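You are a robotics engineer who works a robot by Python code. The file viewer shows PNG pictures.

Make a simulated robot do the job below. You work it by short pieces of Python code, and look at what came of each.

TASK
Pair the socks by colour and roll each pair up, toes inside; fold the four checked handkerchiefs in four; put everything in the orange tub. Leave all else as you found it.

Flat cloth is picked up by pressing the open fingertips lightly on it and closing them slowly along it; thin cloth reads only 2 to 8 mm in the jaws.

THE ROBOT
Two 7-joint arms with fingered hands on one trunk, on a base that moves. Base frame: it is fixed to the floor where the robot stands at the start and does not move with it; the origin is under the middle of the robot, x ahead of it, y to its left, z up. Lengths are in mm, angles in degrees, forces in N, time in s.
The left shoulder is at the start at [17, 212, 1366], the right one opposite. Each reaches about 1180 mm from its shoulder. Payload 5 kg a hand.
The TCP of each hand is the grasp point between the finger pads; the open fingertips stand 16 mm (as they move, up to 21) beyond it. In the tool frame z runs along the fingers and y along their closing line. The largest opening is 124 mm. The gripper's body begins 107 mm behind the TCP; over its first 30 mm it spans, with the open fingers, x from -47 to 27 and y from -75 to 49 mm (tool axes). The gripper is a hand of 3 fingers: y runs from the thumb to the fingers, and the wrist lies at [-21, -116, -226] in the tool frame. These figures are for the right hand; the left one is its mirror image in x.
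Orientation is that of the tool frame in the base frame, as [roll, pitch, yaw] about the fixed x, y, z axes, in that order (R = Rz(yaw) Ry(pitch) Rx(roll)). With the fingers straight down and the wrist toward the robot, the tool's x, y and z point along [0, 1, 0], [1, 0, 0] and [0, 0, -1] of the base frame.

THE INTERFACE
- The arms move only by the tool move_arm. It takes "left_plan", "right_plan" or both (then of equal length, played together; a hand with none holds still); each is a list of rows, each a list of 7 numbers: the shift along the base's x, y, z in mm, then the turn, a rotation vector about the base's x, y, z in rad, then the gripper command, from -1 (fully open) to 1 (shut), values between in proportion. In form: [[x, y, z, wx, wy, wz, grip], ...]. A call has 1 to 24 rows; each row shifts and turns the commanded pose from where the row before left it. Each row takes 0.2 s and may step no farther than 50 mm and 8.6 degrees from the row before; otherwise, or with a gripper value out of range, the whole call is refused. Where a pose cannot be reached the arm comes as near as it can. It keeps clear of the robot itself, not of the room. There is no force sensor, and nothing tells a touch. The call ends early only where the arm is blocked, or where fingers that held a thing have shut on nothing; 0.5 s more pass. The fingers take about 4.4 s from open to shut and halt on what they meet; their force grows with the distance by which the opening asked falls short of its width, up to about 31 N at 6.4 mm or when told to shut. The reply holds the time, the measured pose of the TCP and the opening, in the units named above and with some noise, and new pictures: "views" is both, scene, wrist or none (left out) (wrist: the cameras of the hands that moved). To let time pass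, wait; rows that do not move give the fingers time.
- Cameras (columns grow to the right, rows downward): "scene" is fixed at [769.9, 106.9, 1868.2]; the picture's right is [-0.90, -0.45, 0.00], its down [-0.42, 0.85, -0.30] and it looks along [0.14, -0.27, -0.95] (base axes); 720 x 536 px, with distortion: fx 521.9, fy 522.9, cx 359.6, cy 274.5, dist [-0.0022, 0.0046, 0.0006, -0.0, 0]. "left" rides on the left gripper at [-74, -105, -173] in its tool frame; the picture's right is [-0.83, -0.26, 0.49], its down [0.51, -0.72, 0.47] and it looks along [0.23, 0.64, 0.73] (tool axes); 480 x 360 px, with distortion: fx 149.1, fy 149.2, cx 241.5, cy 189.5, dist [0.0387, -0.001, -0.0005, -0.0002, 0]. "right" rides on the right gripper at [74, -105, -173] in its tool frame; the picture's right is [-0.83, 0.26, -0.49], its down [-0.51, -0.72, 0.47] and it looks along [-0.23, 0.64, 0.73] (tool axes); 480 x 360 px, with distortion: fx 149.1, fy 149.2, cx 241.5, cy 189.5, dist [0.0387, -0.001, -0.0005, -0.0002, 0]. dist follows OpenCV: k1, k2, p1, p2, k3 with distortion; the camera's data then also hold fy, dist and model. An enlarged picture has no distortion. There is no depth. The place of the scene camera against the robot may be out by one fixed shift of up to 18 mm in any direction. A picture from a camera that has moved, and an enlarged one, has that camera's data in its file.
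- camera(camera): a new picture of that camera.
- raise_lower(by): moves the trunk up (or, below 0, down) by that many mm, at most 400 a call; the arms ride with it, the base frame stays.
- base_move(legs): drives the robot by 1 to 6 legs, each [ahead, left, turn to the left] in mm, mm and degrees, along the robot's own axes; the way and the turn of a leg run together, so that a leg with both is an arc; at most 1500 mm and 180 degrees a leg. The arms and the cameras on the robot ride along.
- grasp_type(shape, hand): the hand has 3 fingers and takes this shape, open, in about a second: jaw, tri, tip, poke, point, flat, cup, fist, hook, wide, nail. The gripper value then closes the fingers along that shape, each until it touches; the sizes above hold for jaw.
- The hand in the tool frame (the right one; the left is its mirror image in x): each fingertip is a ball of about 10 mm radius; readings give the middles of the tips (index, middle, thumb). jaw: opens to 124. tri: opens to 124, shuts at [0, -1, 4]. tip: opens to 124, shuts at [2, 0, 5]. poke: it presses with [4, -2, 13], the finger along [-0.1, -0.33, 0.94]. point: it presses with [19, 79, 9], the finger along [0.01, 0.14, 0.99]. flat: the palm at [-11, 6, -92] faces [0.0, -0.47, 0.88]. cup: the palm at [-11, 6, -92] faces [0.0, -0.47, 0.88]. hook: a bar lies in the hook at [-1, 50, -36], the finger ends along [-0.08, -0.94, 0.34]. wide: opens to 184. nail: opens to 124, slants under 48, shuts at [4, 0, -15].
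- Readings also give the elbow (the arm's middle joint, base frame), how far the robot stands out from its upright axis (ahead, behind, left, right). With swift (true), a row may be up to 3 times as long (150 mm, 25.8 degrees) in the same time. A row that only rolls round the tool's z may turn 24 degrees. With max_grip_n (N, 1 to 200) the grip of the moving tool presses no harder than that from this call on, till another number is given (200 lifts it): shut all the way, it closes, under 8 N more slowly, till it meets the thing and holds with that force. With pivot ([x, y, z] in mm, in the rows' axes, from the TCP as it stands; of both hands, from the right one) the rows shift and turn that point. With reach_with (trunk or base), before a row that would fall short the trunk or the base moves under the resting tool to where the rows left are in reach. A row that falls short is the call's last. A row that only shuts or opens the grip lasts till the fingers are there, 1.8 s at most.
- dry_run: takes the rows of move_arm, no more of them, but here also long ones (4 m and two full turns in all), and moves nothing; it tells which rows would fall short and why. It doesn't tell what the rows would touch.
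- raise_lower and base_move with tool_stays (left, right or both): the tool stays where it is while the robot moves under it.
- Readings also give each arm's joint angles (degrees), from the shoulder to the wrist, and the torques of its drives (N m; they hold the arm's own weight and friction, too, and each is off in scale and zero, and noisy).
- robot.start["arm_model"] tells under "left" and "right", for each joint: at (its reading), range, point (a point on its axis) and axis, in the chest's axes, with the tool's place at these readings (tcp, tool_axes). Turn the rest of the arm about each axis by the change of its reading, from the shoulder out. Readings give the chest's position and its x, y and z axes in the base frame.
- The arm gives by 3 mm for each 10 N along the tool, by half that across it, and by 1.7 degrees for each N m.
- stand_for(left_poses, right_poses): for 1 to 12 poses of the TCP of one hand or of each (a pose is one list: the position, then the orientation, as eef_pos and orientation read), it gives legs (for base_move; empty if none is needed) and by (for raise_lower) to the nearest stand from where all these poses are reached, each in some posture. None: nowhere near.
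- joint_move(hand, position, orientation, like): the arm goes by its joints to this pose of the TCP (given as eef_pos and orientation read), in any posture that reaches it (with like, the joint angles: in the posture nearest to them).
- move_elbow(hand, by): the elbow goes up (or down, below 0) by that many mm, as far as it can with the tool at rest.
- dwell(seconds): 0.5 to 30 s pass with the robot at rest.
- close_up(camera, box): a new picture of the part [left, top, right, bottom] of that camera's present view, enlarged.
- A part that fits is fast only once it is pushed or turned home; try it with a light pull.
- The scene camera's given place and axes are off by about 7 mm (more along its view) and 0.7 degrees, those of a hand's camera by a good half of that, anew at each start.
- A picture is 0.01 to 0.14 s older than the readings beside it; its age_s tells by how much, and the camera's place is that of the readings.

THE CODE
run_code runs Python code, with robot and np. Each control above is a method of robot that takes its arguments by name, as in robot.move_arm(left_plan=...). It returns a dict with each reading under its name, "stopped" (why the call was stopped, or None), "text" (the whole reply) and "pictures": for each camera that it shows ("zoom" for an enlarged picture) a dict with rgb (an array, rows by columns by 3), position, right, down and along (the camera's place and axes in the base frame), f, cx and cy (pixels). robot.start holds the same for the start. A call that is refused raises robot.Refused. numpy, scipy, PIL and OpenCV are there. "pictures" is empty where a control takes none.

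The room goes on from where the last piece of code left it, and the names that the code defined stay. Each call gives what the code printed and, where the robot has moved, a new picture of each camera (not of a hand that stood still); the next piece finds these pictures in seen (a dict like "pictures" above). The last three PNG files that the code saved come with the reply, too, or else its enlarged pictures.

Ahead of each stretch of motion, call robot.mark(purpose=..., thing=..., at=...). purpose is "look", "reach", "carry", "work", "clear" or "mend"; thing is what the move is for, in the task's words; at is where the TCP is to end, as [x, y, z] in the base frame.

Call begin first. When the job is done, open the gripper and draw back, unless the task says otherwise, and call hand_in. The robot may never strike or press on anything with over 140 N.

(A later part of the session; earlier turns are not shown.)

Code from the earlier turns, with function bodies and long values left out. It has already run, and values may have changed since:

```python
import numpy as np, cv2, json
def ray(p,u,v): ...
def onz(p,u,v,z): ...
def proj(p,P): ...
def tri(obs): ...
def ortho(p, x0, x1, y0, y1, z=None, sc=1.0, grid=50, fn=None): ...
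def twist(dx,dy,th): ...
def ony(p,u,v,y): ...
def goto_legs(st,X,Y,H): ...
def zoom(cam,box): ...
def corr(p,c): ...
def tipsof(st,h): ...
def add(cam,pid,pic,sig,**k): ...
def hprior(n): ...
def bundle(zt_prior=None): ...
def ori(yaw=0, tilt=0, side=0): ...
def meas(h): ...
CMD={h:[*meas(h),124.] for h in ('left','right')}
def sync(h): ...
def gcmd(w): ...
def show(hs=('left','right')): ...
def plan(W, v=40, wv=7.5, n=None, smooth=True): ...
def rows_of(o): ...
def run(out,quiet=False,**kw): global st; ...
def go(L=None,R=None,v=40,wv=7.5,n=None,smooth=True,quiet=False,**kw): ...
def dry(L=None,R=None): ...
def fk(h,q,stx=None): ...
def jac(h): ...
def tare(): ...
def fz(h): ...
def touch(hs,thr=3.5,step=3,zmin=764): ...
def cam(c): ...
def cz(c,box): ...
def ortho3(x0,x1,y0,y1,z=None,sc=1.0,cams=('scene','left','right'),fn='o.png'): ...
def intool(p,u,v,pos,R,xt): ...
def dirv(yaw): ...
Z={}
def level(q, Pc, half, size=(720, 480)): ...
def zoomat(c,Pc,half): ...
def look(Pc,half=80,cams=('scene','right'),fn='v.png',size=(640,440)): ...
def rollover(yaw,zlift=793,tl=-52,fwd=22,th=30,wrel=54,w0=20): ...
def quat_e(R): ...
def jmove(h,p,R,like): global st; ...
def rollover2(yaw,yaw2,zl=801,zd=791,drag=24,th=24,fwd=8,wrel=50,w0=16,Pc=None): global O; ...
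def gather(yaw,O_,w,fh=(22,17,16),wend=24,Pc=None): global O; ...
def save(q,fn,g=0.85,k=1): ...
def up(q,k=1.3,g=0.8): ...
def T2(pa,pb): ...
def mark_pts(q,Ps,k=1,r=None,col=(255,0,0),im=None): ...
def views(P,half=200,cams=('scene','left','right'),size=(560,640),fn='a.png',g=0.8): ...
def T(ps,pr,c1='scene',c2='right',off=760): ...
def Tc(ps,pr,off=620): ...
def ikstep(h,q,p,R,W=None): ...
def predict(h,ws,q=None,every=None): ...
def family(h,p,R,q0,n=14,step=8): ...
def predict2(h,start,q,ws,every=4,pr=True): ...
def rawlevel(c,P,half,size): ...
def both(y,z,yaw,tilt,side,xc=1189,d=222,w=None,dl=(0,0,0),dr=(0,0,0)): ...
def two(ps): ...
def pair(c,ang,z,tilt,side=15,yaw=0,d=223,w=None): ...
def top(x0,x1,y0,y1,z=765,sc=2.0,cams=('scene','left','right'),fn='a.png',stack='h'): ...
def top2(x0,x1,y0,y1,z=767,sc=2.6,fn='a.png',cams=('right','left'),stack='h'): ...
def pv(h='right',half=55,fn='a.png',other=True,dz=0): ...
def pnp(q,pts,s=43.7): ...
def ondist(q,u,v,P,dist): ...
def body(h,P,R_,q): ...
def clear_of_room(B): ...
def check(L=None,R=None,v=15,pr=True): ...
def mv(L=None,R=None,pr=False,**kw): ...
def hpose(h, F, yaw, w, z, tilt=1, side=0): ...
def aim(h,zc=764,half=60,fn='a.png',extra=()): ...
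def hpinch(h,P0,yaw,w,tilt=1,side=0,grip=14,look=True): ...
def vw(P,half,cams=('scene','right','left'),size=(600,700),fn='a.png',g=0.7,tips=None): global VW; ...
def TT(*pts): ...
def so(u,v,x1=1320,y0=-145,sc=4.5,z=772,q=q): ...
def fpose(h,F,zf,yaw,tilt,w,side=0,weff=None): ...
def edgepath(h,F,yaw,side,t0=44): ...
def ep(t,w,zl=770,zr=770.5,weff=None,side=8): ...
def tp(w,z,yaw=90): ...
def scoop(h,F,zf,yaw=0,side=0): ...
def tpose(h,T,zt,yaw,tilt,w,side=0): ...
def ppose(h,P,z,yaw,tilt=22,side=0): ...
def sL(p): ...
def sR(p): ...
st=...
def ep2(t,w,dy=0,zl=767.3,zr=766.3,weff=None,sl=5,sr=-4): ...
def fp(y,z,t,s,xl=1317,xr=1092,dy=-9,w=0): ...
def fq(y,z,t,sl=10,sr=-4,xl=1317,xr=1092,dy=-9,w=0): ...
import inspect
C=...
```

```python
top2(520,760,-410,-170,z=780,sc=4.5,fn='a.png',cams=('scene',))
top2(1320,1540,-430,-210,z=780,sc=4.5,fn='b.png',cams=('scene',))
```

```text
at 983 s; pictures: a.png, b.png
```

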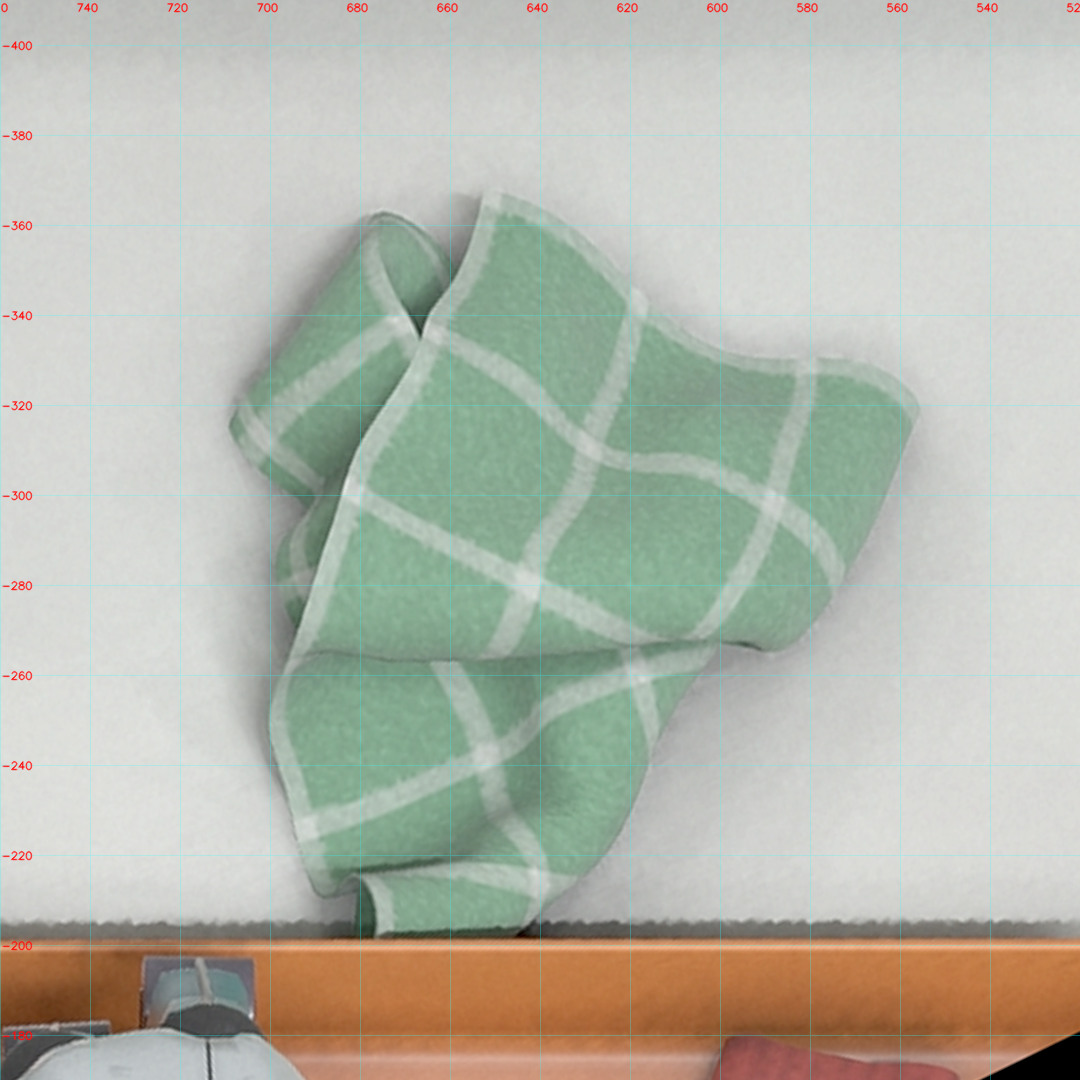

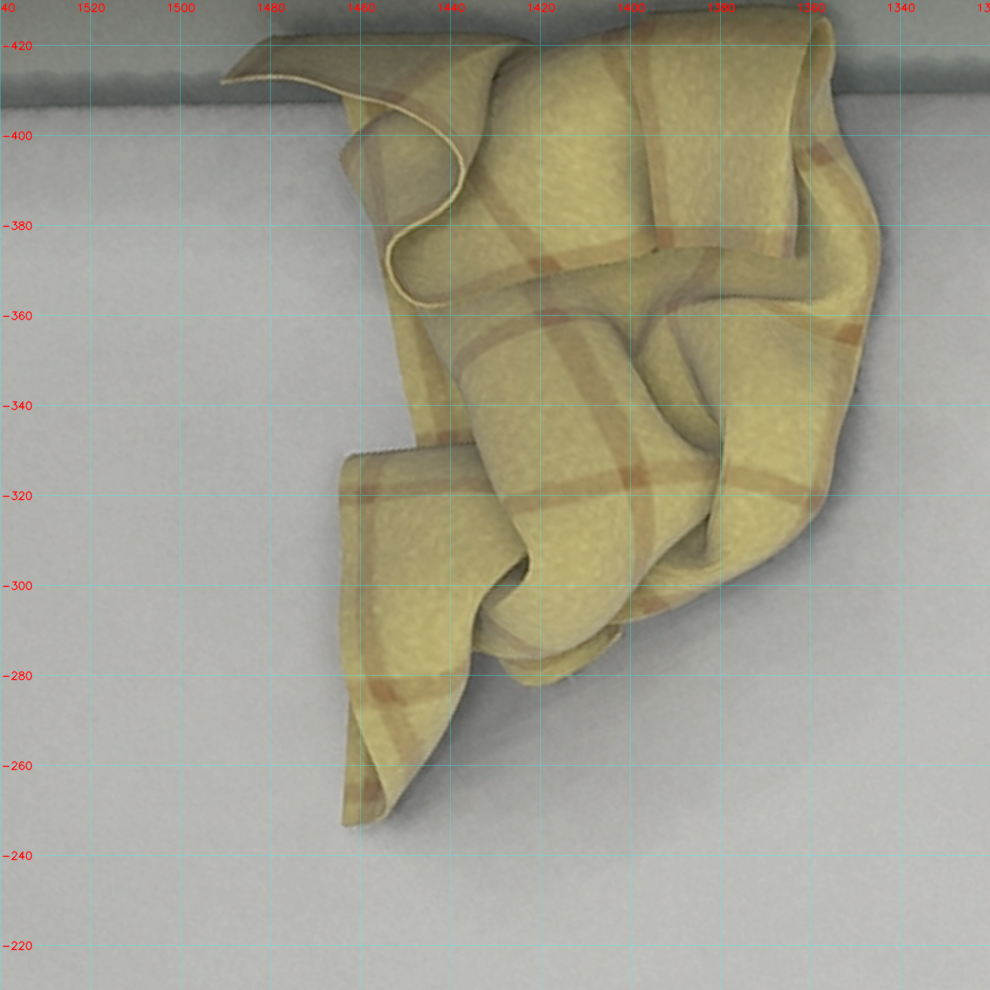

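```python
for yaw in (-40,-60,-75,-90):
  for t in (35,50):
    for s in (0,-20,20):
        print(yaw,t,s,end=' ')
        check(R=[((735,-130,900),ori(yaw*.2,10,s*.2),38),((730,-290,890),ori(yaw*.8,t*.7,s),38),((655,-350,795),ori(yaw,t,s),38)])
```

```text
-40 35 0 r OK  end [31, 17, 0, 68, -44, -38, 66] margin [69, 40, 144, 31, 120, 54, 106] j6 -61.0 -38.0 step 4.4 err 0.0 room 15
arms apart 497
-40 35 -20 r BAD end [28, 15, 13, 69, -12, -16, 39] margin [69, 38, 134, 32, 129, 57, 133] j6 -58.0 -16.0 step 3.5 err 0.0 room 0
arms apart 507
-40 35 20 r OK  end [39, 20, -17, 59, -50, -60, 71] margin [69, 43, 130, 30, 114, 42, 101] j6 -73.0 -53.0 step 5.0 err 0.0 room 19
arms apart 467
-40 50 0 r BAD end [29, 11, 8, 63, -88, -28, 97] margin [69, 32, 137, 31, 76, 54, 75] j6 -61.0 -27.0 step 10.0 err 0.0001 room -43
arms apart 462
-40 50 -20 r BAD end [29, 6, 26, 63, -19, 6, 29] margin [69, 29, 121, 32, 129, 57, 139] j6 -58.0 6.0 step 4.8 err 0.0 room -56
arms apart 447
-40 50 20 r BAD end [38, 18, -17, 53, -73, -59, 91] margin [69, 41, 130, 30, 91, 50, 81] j6 -65.0 -53.0 step 6.0 err 0.0 room -37
arms apart 449
-60 35 0 r OK  end [38, 16, -9, 60, -53, -60, 83] margin [69, 39, 138, 31, 111, 45, 89] j6 -70.0 -53.0 step 4.8 err 0.0 room 25
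arms apart 458
-60 35 -20 r BAD end [31, 8, 14, 67, -58, -31, 81] margin [69, 31, 133, 31, 106, 54, 91] j6 -61.0 -31.0 step 6.4 err 0.0 room 0
arms apart 445
-60 35 20 r BAD end [51, 15, -21, 40, -52, -76, 82] margin [69, 38, 126, 30, 112, 30, 90] j6 -85.0 -53.0 step 6.4 err 0.0 room 8
arms apart 442
-60 50 0 r BAD end [38, 14, -9, 53, -76, -59, 101] margin [69, 36, 138, 31, 88, 51, 71] j6 -64.0 -53.0 step 6.1 err 0.0 room -29
arms apart 436
-60 50 -20 r BAD end [31, 4, 18, 61, -106, -27, 118] margin [69, 20, 121, 31, 58, 54, 54] j6 -61.0 -18.0 step 14.3 err 0.0001 room -56
arms apart 372
-60 50 20 r OK  end [53, 11, -23, 27, -69, -77, 100] margin [69, 34, 124, 25, 95, 35, 72] j6 -80.0 -53.0 step 10.9 err 0.0001 room 12
arms apart 413
-75 35 0 r OK  end [47, 13, -12, 47, -56, -73, 93] margin [69, 36, 135, 30, 108, 36, 79] j6 -79.0 -53.0 step 5.8 err 0.0 room 13
arms apart 437
-75 35 -20 r BAD end [35, 10, 4, 61, -65, -51, 98] margin [69, 32, 142, 31, 99, 52, 74] j6 -63.0 -51.0 step 4.8 err 0.0 room 3
arms apart 437
-75 35 20 r BAD end [50, 13, -19, 44, -51, -90, 81] margin [69, 31, 126, 12, 112, 21, 79] j6 -94.0 -53.0 step 29.9 err 0.7209 room -45
arms apart 400
-75 50 0 r OK  end [49, 11, -14, 35, -74, -74, 108] margin [69, 34, 133, 30, 90, 41, 64] j6 -74.0 -53.0 step 9.1 err 0.0001 room 17
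arms apart 418
-75 50 -20 r BAD end [36, 9, 3, 53, -90, -52, 115] margin [69, 28, 139, 31, 74, 52, 57] j6 -63.0 -45.0 step 7.0 err 0.0 room -45
arms apart 412
-75 50 20 r BAD end [-304, -264, 537, -967, 1152, -230, -41] margin [-238, -241, -390, -969, -988, -115, 69] j6 -230.0 -53.0 step 1214.4 err 2.6412 room -43
arms apart 377
-90 35 0 r BAD end [62, 9, -13, 18, -58, -80, 108] margin [69, 32, 134, 16, 106, 27, 64] j6 -88.0 -53.0 step 15.6 err 0.0 room -37
arms apart 403
-90 35 -20 r OK  end [43, 9, -1, 49, -68, -68, 109] margin [69, 31, 142, 30, 96, 47, 63] j6 -68.0 -53.0 step 6.2 err 0.0 room 27
arms apart 415
-90 35 20 r BAD end [2766, 1259, 410, -17, 420, 2071, -7466] margin [-2596, -1112, -263, -694, -1510, -1956, -7294] j6 -791.0 2071.0 step 5576.4 err 4.2919 room -92
arms apart 320
-90 50 0 r BAD end [56, 8, -17, 25, -68, -87, 110] margin [69, 31, 130, 23, 95, 27, 62] j6 -88.0 -53.0 step 16.5 err 0.3491 room -37
arms apart 393
-90 50 -20 r OK  end [47, 8, -4, 36, -86, -71, 121] margin [69, 29, 142, 30, 78, 44, 51] j6 -71.0 -53.0 step 9.4 err 0.0001 room 11
arms apart 399
-90 50 20 r BAD end [2032, 2484, 7718, -5164, -80, 2818, -8702] margin [-1862, -2711, -7571, -5166, -742, -3230, -9327] j6 -100.0 3345.0 step 8810.6 err 6.9996 room -92
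arms apart 373
at 983 s; pictures: none, as the robot has not moved
```

```python
robot.mark(purpose='reach',thing='green handkerchief: its top corner',at=[660,-345,800])
mv(R=[((733,-125,895),ori(-12,10,0),38),((728,-240,895),ori(-42,22,0),38),((712,-312,858),ori(-62,33,0),38)],v=35,pr=True)
vw((660,-320,785),85,cams=('scene','right'),size=(900,800),fn='b.png')
```

```text
r OK  end [33, 14, -7, 77, -50, -71, 73] margin [69, 37, 140, 31, 114, 44, 99] j6 -71.0 -53.0 step 5.3 err 0.0 room 59
arms apart 433
Traceback (most recent call last):
  File "code290", line 3, in <module>
    mv(R=[((733,-125,895),ori(-12,10,0),38),((728,-240,895),ori(-42,22,0),38),((712,-312,858),ori(-62,33,0),38)],v=35,pr=True)
    ~~^^^^^^^^^^^^^^^^^^^^^^^^^^^^^^^^^^^^^^^^^^^^^^^^^^^^^^^^^^^^^^^^^^^^^^^^^^^^^^^^^^^^^^^^^^^^^^^^^^^^^^^^^^^^^^^^^^^^^^^^
  File "code173", line 36, in mv
    r_=go(L=L,R=R,**kw); assert r_,'stopped'
  File "code11", line 63, in go
    return run(plan(W,v,wv,n,smooth),quiet,**kw)
  File "code11", line 55, in run
    extra=[k for k in st if k not in s and k!='pictures']
                            ^^^^^^^^^^
TypeError: argument of type 'int' is not iterable
at 986 s; pictures: scene, right
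```

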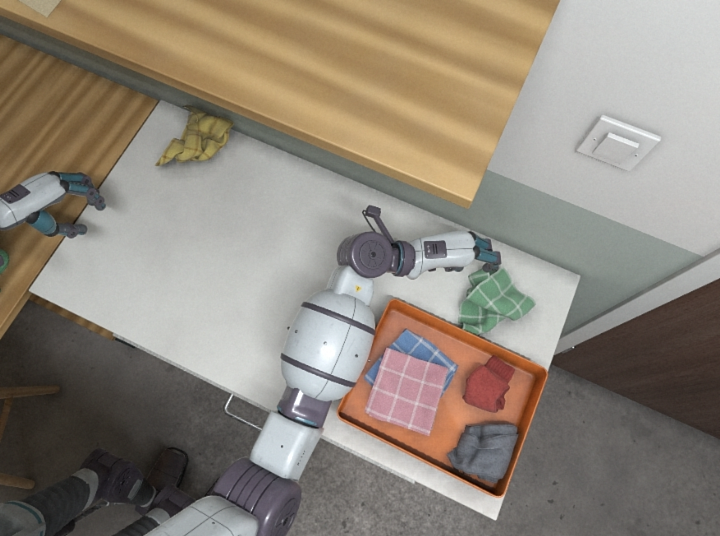

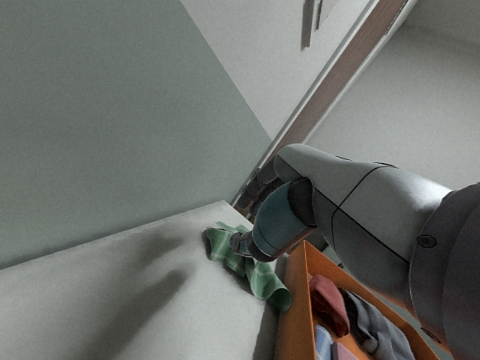

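```python
s=robot.start
print(CMD['right'][0],st['right_eef_pos'],st['stopped'])
vw((660,-320,785),85,cams=('scene','right'),size=(900,800),fn='b.png')
```

```text
[ 712. -312.  858.] [712.0, -311.7, 859.2] None
at 986 s; pictures: b.png
```

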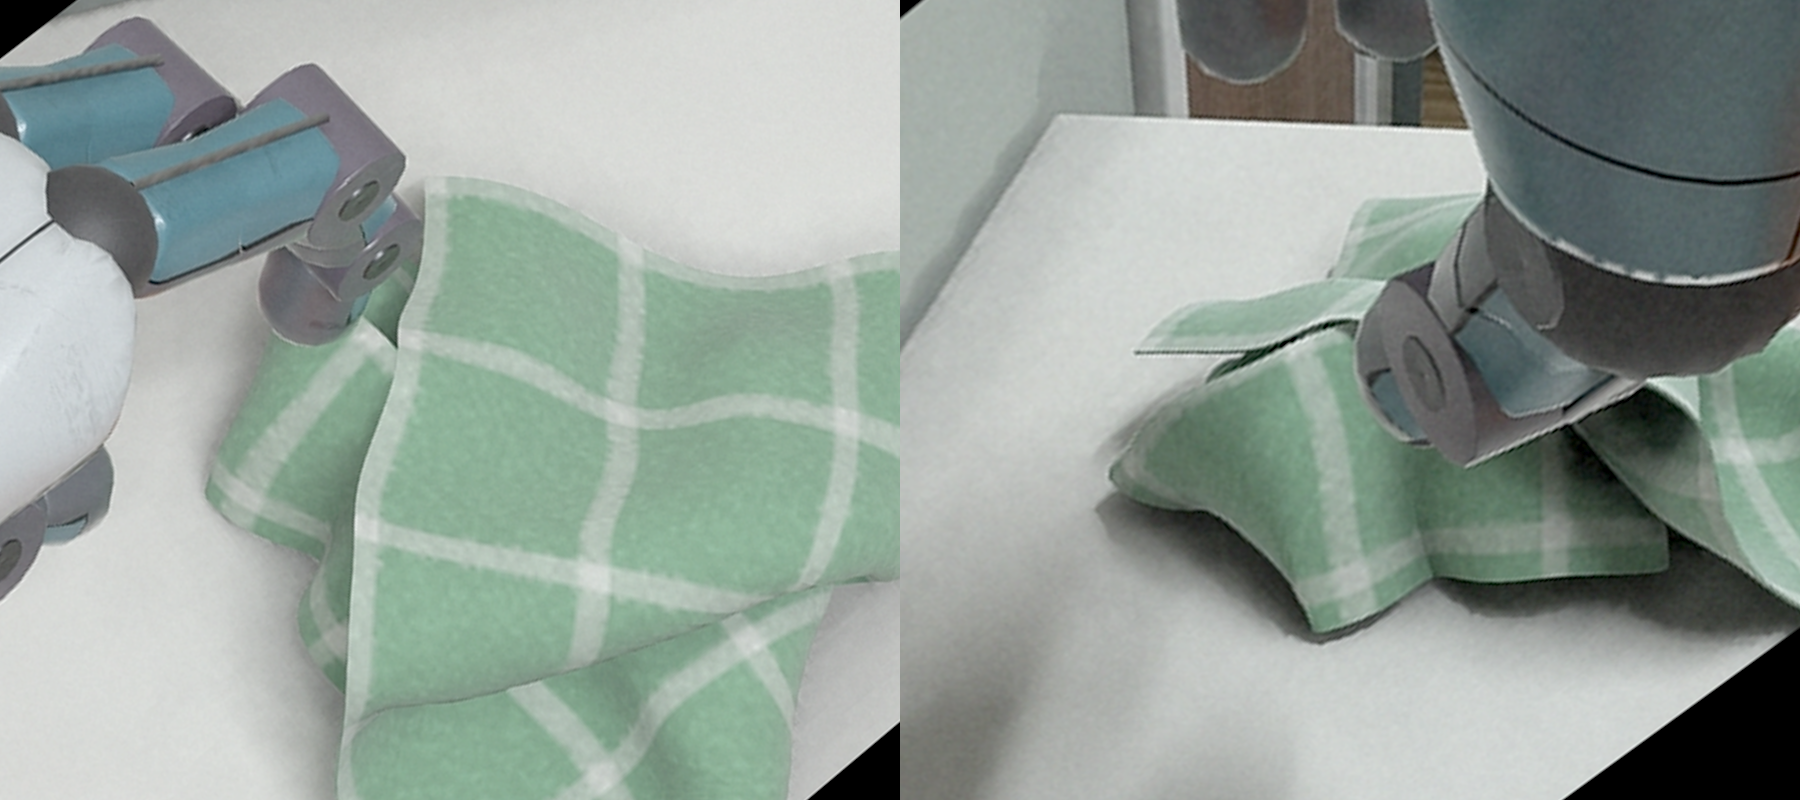

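```python
print('corner',TT((426,177),(1135,352)))
print('low roll tip',TT((207,492),(1322,634)))
print('cross low',TT((255,505),(1345,583)))
print('edge st1',TT((400,338),(1345,318)))
print('low st top',TT((368,340),(1300,350)))
print(tipsof(st,'right').round(1))
vw((660,-270,785),120,cams=('scene','right'),size=(900,800),fn='b.png')
```

```text
corner ([652.9, -363.5, 788.6], [0.7, 0.7])
low roll tip ([708.0, -319.6, 769.2], [0.4, 0.4])
cross low ([699.7, -315.1, 772.8], [1.4, 1.4])
edge st1 ([668.7, -322.2, 809.1], [2.5, 2.5])
low st top ([673.7, -327.7, 804.0], [0.4, 0.4])
[[ 692.1 -331.9  870.4]
 [ 680.5 -310.1  870.2]
 [ 730.9 -300.9  840.5]]
at 986 s; pictures: b.png
```

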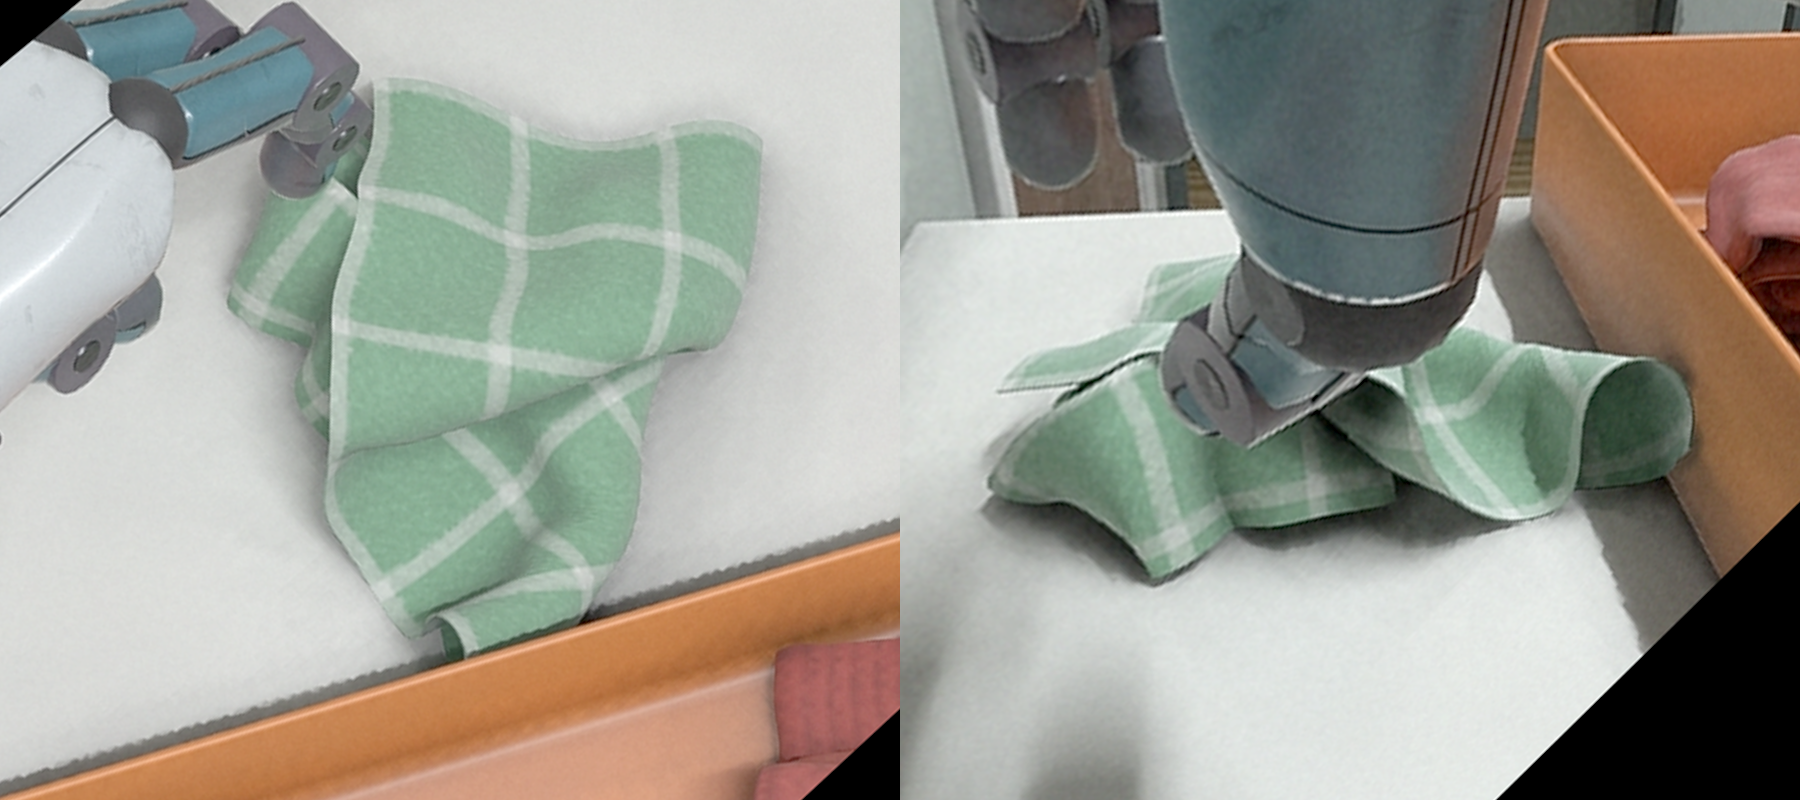

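```python
vw((662,-348,785),40,cams=('scene','right'),size=(900,800),fn='b.png')
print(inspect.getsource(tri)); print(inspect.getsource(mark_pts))
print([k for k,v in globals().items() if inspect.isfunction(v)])
```

```text
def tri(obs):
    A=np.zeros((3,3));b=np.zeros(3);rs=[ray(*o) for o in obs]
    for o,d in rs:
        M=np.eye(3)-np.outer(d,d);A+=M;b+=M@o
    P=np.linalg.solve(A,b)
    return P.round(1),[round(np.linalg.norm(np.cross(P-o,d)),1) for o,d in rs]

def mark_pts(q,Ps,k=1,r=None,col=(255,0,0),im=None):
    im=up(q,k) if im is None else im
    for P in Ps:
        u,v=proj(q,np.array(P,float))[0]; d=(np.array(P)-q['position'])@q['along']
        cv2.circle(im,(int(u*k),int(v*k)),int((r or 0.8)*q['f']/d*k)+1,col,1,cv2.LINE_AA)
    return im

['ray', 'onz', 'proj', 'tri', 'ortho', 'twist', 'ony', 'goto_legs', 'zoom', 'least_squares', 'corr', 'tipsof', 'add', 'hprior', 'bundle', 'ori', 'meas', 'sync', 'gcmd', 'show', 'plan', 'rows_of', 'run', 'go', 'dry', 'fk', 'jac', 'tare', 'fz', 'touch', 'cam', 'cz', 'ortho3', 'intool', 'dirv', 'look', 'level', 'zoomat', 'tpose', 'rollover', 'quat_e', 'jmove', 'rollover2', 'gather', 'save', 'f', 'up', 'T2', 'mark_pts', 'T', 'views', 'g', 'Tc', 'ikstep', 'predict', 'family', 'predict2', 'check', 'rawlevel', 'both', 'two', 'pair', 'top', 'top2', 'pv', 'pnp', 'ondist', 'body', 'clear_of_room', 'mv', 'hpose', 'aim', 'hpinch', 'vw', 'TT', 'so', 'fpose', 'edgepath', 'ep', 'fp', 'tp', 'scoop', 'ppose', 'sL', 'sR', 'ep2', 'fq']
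at 986 s; pictures: b.png
```

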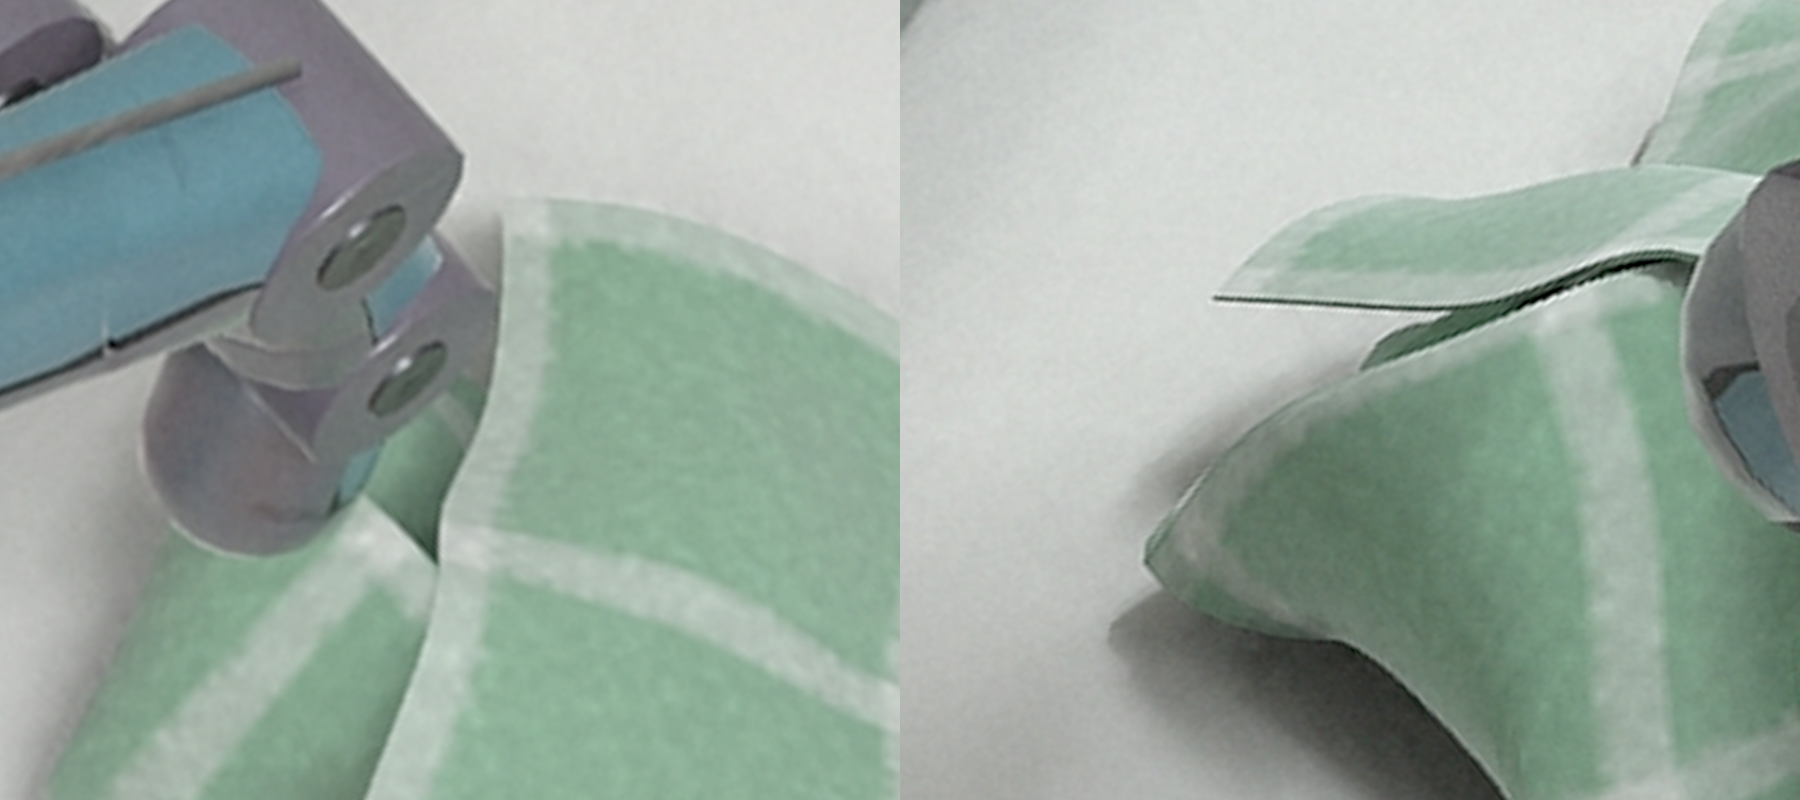

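```python
print('corner',TT((500,202),(1213,298)))
print('A st1',TT((440,545),(1665,252)))
print('A mid',TT((497,400),(1470,305)))
def tri_o(Pxy,z,c,u,v):
    o=np.array(Z['scene']['position']); d=np.array([*Pxy,z])-o; d/=np.linalg.norm(d)
    rs=[(o,d),ray(Z[c],u,v)]; A=np.zeros((3,3));b=np.zeros(3)
    for o,d in rs:
        M=np.eye(3)-np.outer(d,d);A+=M;b+=M@o
    P=np.linalg.solve(A,b); return P.round(1),[round(np.linalg.norm(np.cross(P-o,d)),1) for o,d in rs]
print('loop tip',tri_o((676,-363),780,'right',246,560))
print('loop far',tri_o((661,-351),780,'right',470,360))
print('C st1',tri_o((617,-345),780,'right',470,195),tri_o((617,-345),780,'right',560,198))
for yaw,t,sd in [(-75,50,0),(-80,45,-10),(-90,50,-20),(-85,45,-15),(-70,50,5),(-70,45,0)]:
    print(yaw,t,sd,end=' '); check(R=[tpose('right',(668,-366),790,yaw,t,38,sd),tpose('right',(652,-352),774,yaw,t,38,sd)])
```

```text
corner ([653.5, -363.3, 788.8], [0.6, 0.6])
A st1 ([669.0, -322.2, 809.0], [2.5, 2.5])
A mid ([659.4, -340.0, 795.7], [2.3, 2.3])
loop tip (array([ 675.6, -364.2,  774.9]), [np.float64(0.9), np.float64(0.9)])
loop far (array([ 662. , -346.5,  789.6]), [np.float64(0.4), np.float64(0.4)])
C st1 (array([ 616.3, -351.6,  777.7]), [np.float64(5.2), np.float64(5.2)]) (array([ 617. , -346. ,  780.5]), [np.float64(1.1), np.float64(1.1)])
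-75 50 0 r BAD end [50, 12, -14, 32, -74, -73, 109] margin [99, 34, 132, 29, 90, 41, 63] j6 -74.0 -70.0 step 8.4 err 0.0001 room -3
arms apart 414
-80 45 -10 r OK  end [45, 13, -11, 43, -70, -69, 108] margin [99, 35, 136, 40, 94, 44, 64] j6 -71.0 -68.0 step 5.4 err 0.0 room 12
arms apart 431
-90 50 -20 r OK  end [47, 12, -13, 36, -76, -73, 121] margin [99, 34, 134, 33, 88, 42, 51] j6 -73.0 -69.0 step 7.7 err 0.0001 room 9
arms apart 420
-85 45 -15 r OK  end [45, 13, -11, 42, -71, -70, 113] margin [99, 35, 136, 39, 93, 44, 59] j6 -71.0 -68.0 step 6.0 err 0.0 room 12
arms apart 429
-70 50 5 r BAD end [50, 12, -15, 33, -73, -72, 105] margin [99, 34, 132, 29, 91, 42, 67] j6 -73.0 -70.0 step 8.2 err 0.0001 room -2
arms apart 415
-70 45 0 r OK  end [45, 14, -12, 43, -68, -67, 100] margin [99, 36, 135, 40, 96, 44, 72] j6 -71.0 -67.0 step 5.6 err 0.0 room 12
arms apart 432
at 986 s; pictures: none, as the robot has not moved
```

```python
mv(R=[tpose('right',(680,-348),815,-69,43,38,0),tpose('right',(674,-351),777,-70,45,38,0)],n=[4,4],pr=True)
print(tipsof(st,'right').round(1))
vw((655,-348,785),50,cams=('scene','right'),size=(900,800),fn='b.png',tips='right')
```

```text
r OK  end [45, 13, -12, 46, -68, -69, 99] margin [99, 36, 135, 44, 96, 44, 73] j6 -71.0 -69.0 step 4.5 err 0.0 room 26
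arms apart 432
r t 987.7 p [657.6, -357.0, 801.8] err [0.6, 0.3, 1.5] rot [-0.2, -0.2, 0.4] w 36.7 low 769.1 tq [37.63, 9.75, 4.31, 14.22, -1.34, -0.13] q [44, 12, -12, 46, -68, -68, 99]
[[ 637.9 -373.3  818.4]
 [ 629.2 -350.2  818.1]
 [ 673.7 -350.4  779.1]]
at 988 s; pictures: scene, right, b.png
```

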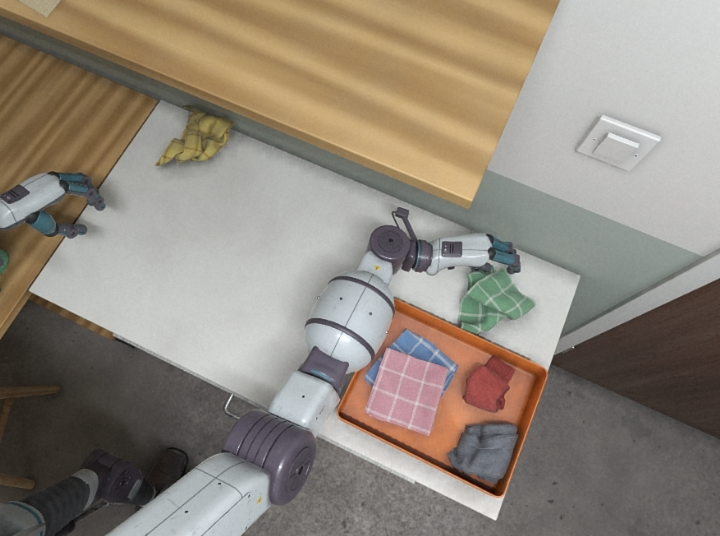

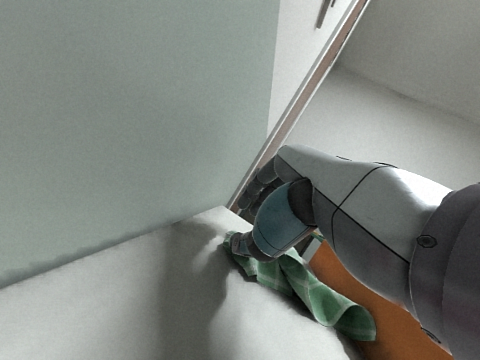

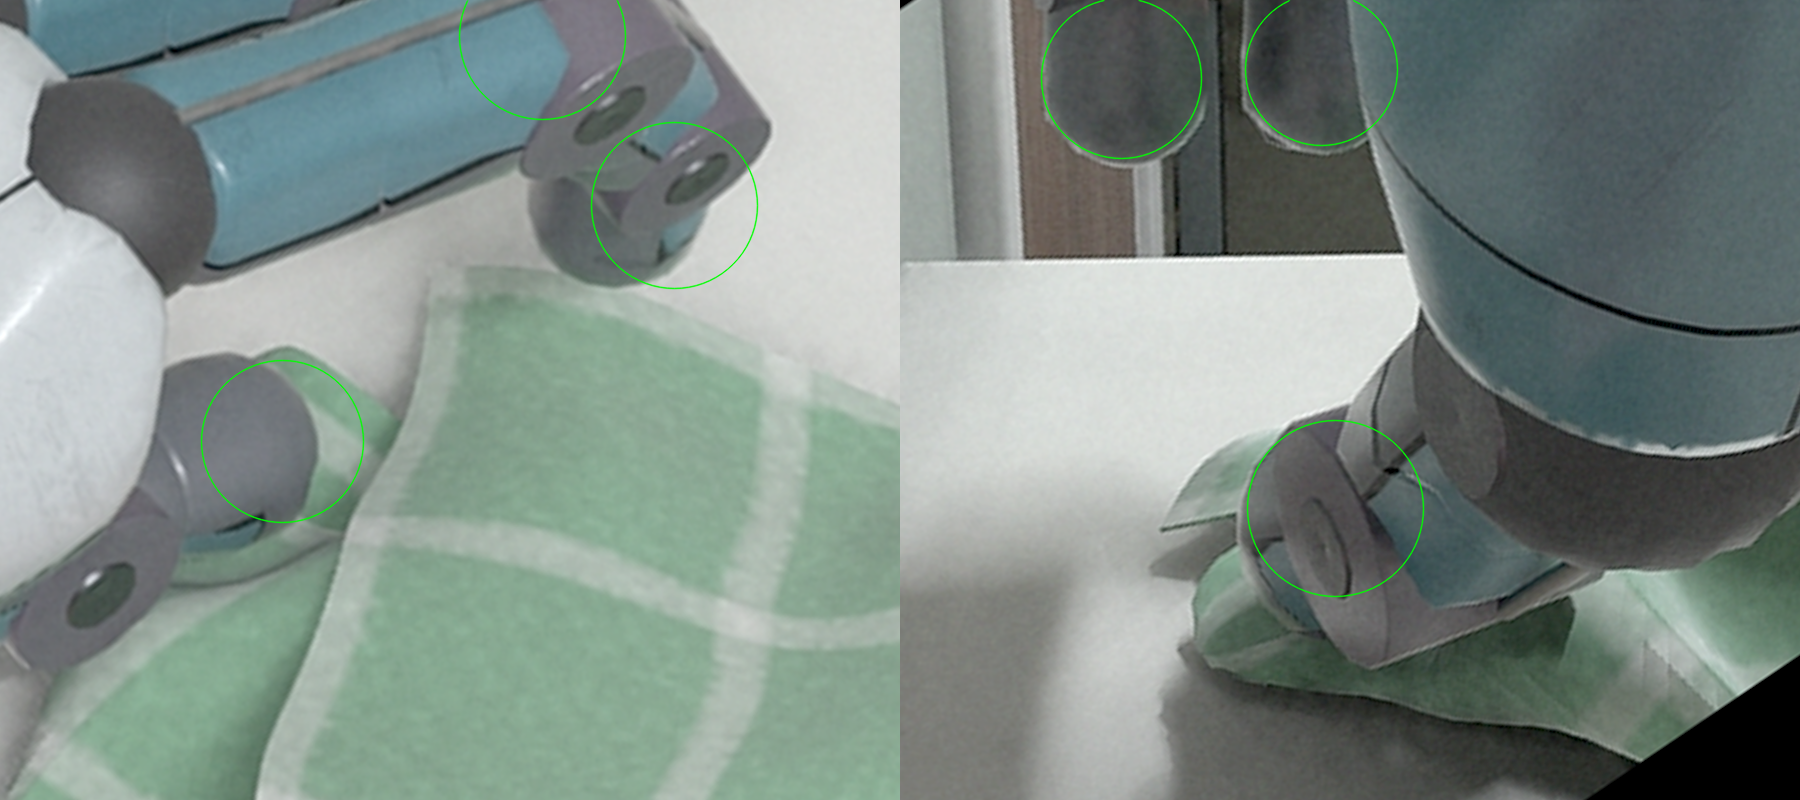

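```python
print('corner',TT((430,268),(1160,530)))
print('loop tip',TT((285,347),(1192,605)))
top2(560,760,-410,-210,z=775,sc=4.5,fn='a.png',cams=('scene',))
vw((665,-300,780),100,cams=('scene','right'),size=(900,800),fn='b.png')
```

```text
corner ([651.4, -370.3, 768.9], [0.7, 0.7])
loop tip ([669.5, -366.0, 767.1], [0.6, 0.6])
at 988 s; pictures: a.png, b.png
```

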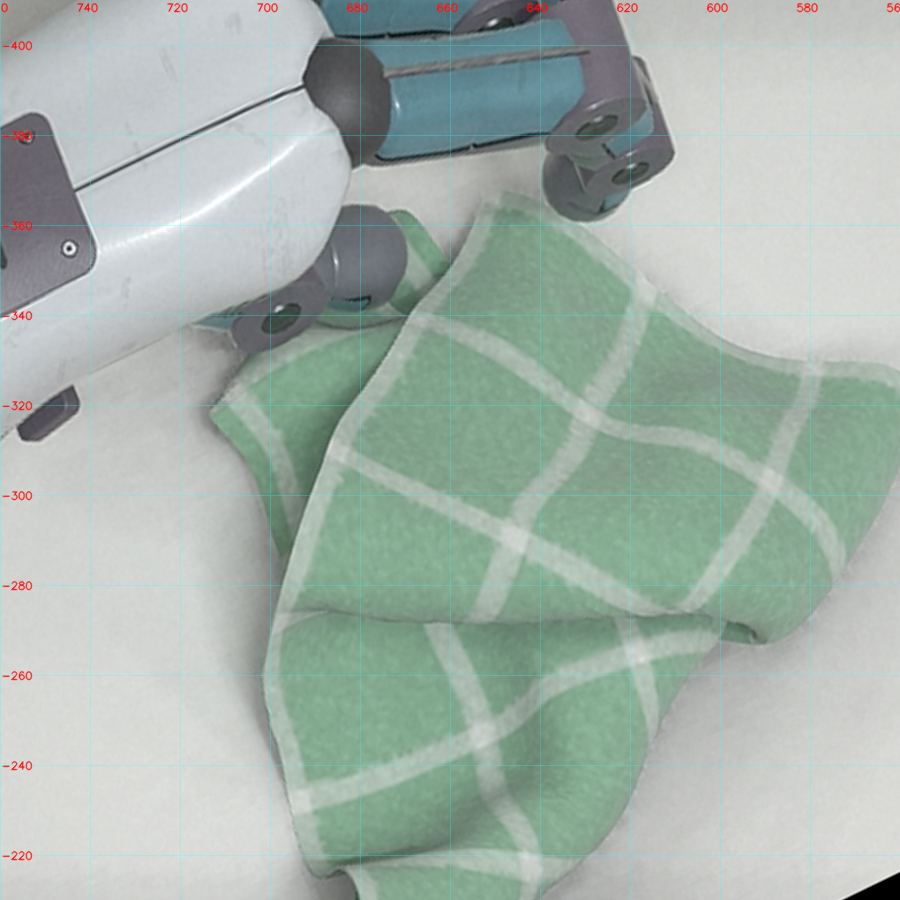

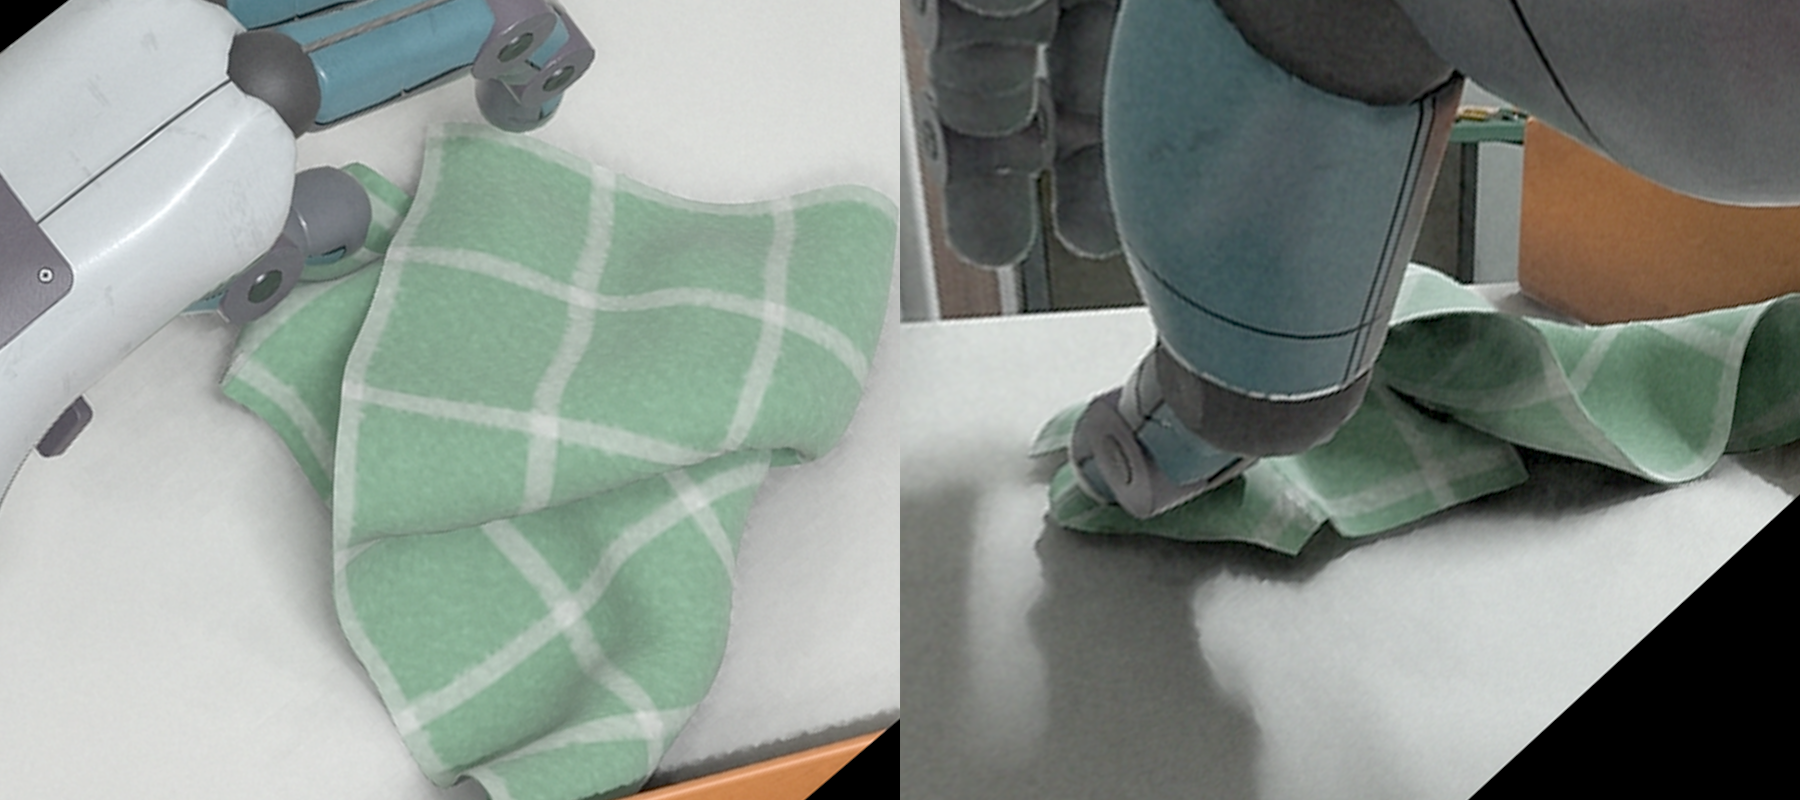

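```python
for yaw,sd in [(-85,0),(-85,-10),(-80,0),(-80,8)]:
    check(R=[tpose('right',(674,-350),775,yaw,12,30,sd),tpose('right',(672,-350),775,yaw,32,0,sd)])
mv(R=[tpose('right',(674,-350),775,-84,12,30,0)],n=[6])
print(tipsof(st,'right').round(1))
vw((650,-348,780),55,cams=('scene','right'),size=(900,800),fn='b.png',tips='right')
```

```text
r BAD end [55, 8, -5, 32, -62, -77, 100] margin [111, 31, 135, 30, 95, 38, 72] j6 -77.0 -69.0 step 3.7 err 0.0 room -27
arms apart 401
r BAD end [46, 10, -4, 46, -61, -71, 101] margin [111, 33, 135, 43, 95, 44, 71] j6 -71.0 -68.0 step 3.7 err 0.0 room 5
arms apart 417
r BAD end [50, 9, -5, 40, -60, -74, 95] margin [111, 32, 135, 38, 95, 41, 73] j6 -74.0 -68.0 step 3.6 err 0.0 room -16
arms apart 410
r BAD end [59, 8, -6, 23, -62, -77, 97] margin [110, 31, 135, 21, 95, 38, 73] j6 -77.0 -69.0 step 4.3 err 0.0001 room -40
arms apart 399
r BAD end [54, 10, 6, 41, -45, -74, 82] margin [111, 33, 135, 39, 95, 41, 73] j6 -74.0 -69.0 step 2.9 err 0.0 room -25
Traceback (most recent call last):
  File "code297", line 4, in <module>
    mv(R=[tpose('right',(674,-350),775,-84,12,30,0)],n=[6])
    ~~^^^^^^^^^^^^^^^^^^^^^^^^^^^^^^^^^^^^^^^^^^^^^^^^^^^^^
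  File "code173", line 35, in mv
    assert check(L=L,R=R,pr=pr),'path not clear'
           ~~~~~^^^^^^^^^^^^^^^
AssertionError: path not clear
at 988 s; pictures: none, as the robot has not moved
```

```python
for yaw,sd,ty in [(-85,-15,-350),(-80,-10,-348),(-78,-6,-346),(-74,0,-343),(-70,0,-341),(-72,3,-341)]:
    p=tpose('right',(674,ty),775,yaw,12,30,sd)
    print(yaw,sd,ty,(p[1].apply([[8.5,25.5,5],[-16,25.5,5]])+p[0]).round().tolist(),end=' ')
    check(R=[p,tpose('right',(672,ty),775,yaw,32,0,sd)])
```

```text
-85 -15 -350 [[626.0, -363.0, 786.0], [622.0, -339.0, 780.0]] r OK  end [43, 10, -4, 51, -61, -68, 103] margin [109, 33, 135, 43, 95, 46, 69] j6 -69.0 -66.0 step 4.1 err 0.0 room 21
arms apart 427
-80 -10 -348 [[627.0, -365.0, 786.0], [622.0, -342.0, 781.0]] r OK  end [43, 11, -4, 51, -59, -67, 97] margin [109, 34, 135, 43, 95, 46, 73] j6 -69.0 -66.0 step 4.1 err 0.0 room 18
arms apart 430
-78 -6 -346 [[627.0, -365.0, 785.0], [622.0, -341.0, 783.0]] r OK  end [44, 11, -4, 50, -59, -69, 94] margin [110, 34, 135, 43, 95, 46, 73] j6 -69.0 -67.0 step 3.9 err 0.0 room 11
arms apart 428
-74 0 -343 [[628.0, -365.0, 784.0], [622.0, -341.0, 784.0]] r BAD end [45, 11, -5, 49, -58, -70, 89] margin [111, 34, 135, 43, 95, 45, 73] j6 -70.0 -67.0 step 3.8 err 0.0 room 4
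arms apart 426
-70 0 -341 [[630.0, -366.0, 784.0], [622.0, -343.0, 784.0]] r OK  end [42, 11, -5, 53, -57, -67, 86] margin [108, 34, 135, 43, 95, 46, 73] j6 -69.0 -66.0 step 4.1 err 0.0 room 16
arms apart 437
-72 3 -341 [[629.0, -365.0, 784.0], [622.0, -341.0, 785.0]] r BAD end [45, 11, -5, 49, -58, -70, 87] margin [111, 34, 135, 43, 95, 45, 73] j6 -70.0 -67.0 step 3.8 err 0.0 room 2
arms apart 426
at 988 s; pictures: none, as the robot has not moved
```

```python
mv(R=[tpose('right',(674,-346),775,-78,12,30,-6)],n=[6])
print(tipsof(st,'right').round(1))
vw((650,-348,780),55,cams=('scene','right'),size=(900,800),fn='b.png',tips='right')
```

```text
r t 989.4 p [651.1, -350.0, 784.6] err [0.6, 0.7, 0.9] rot [0.1, 0.1, 0.1] w 28.6 low 766.2 tq [40.69, 11.6, 1.47, 16.17, -1.12, 0.69] q [46, 11, 6, 53, -40, -68, 77]
[[ 628.5 -364.1  785.2]
 [ 622.2 -340.8  784.1]
 [ 674.8 -344.9  776.2]]
at 989 s; pictures: scene, right, b.png
```

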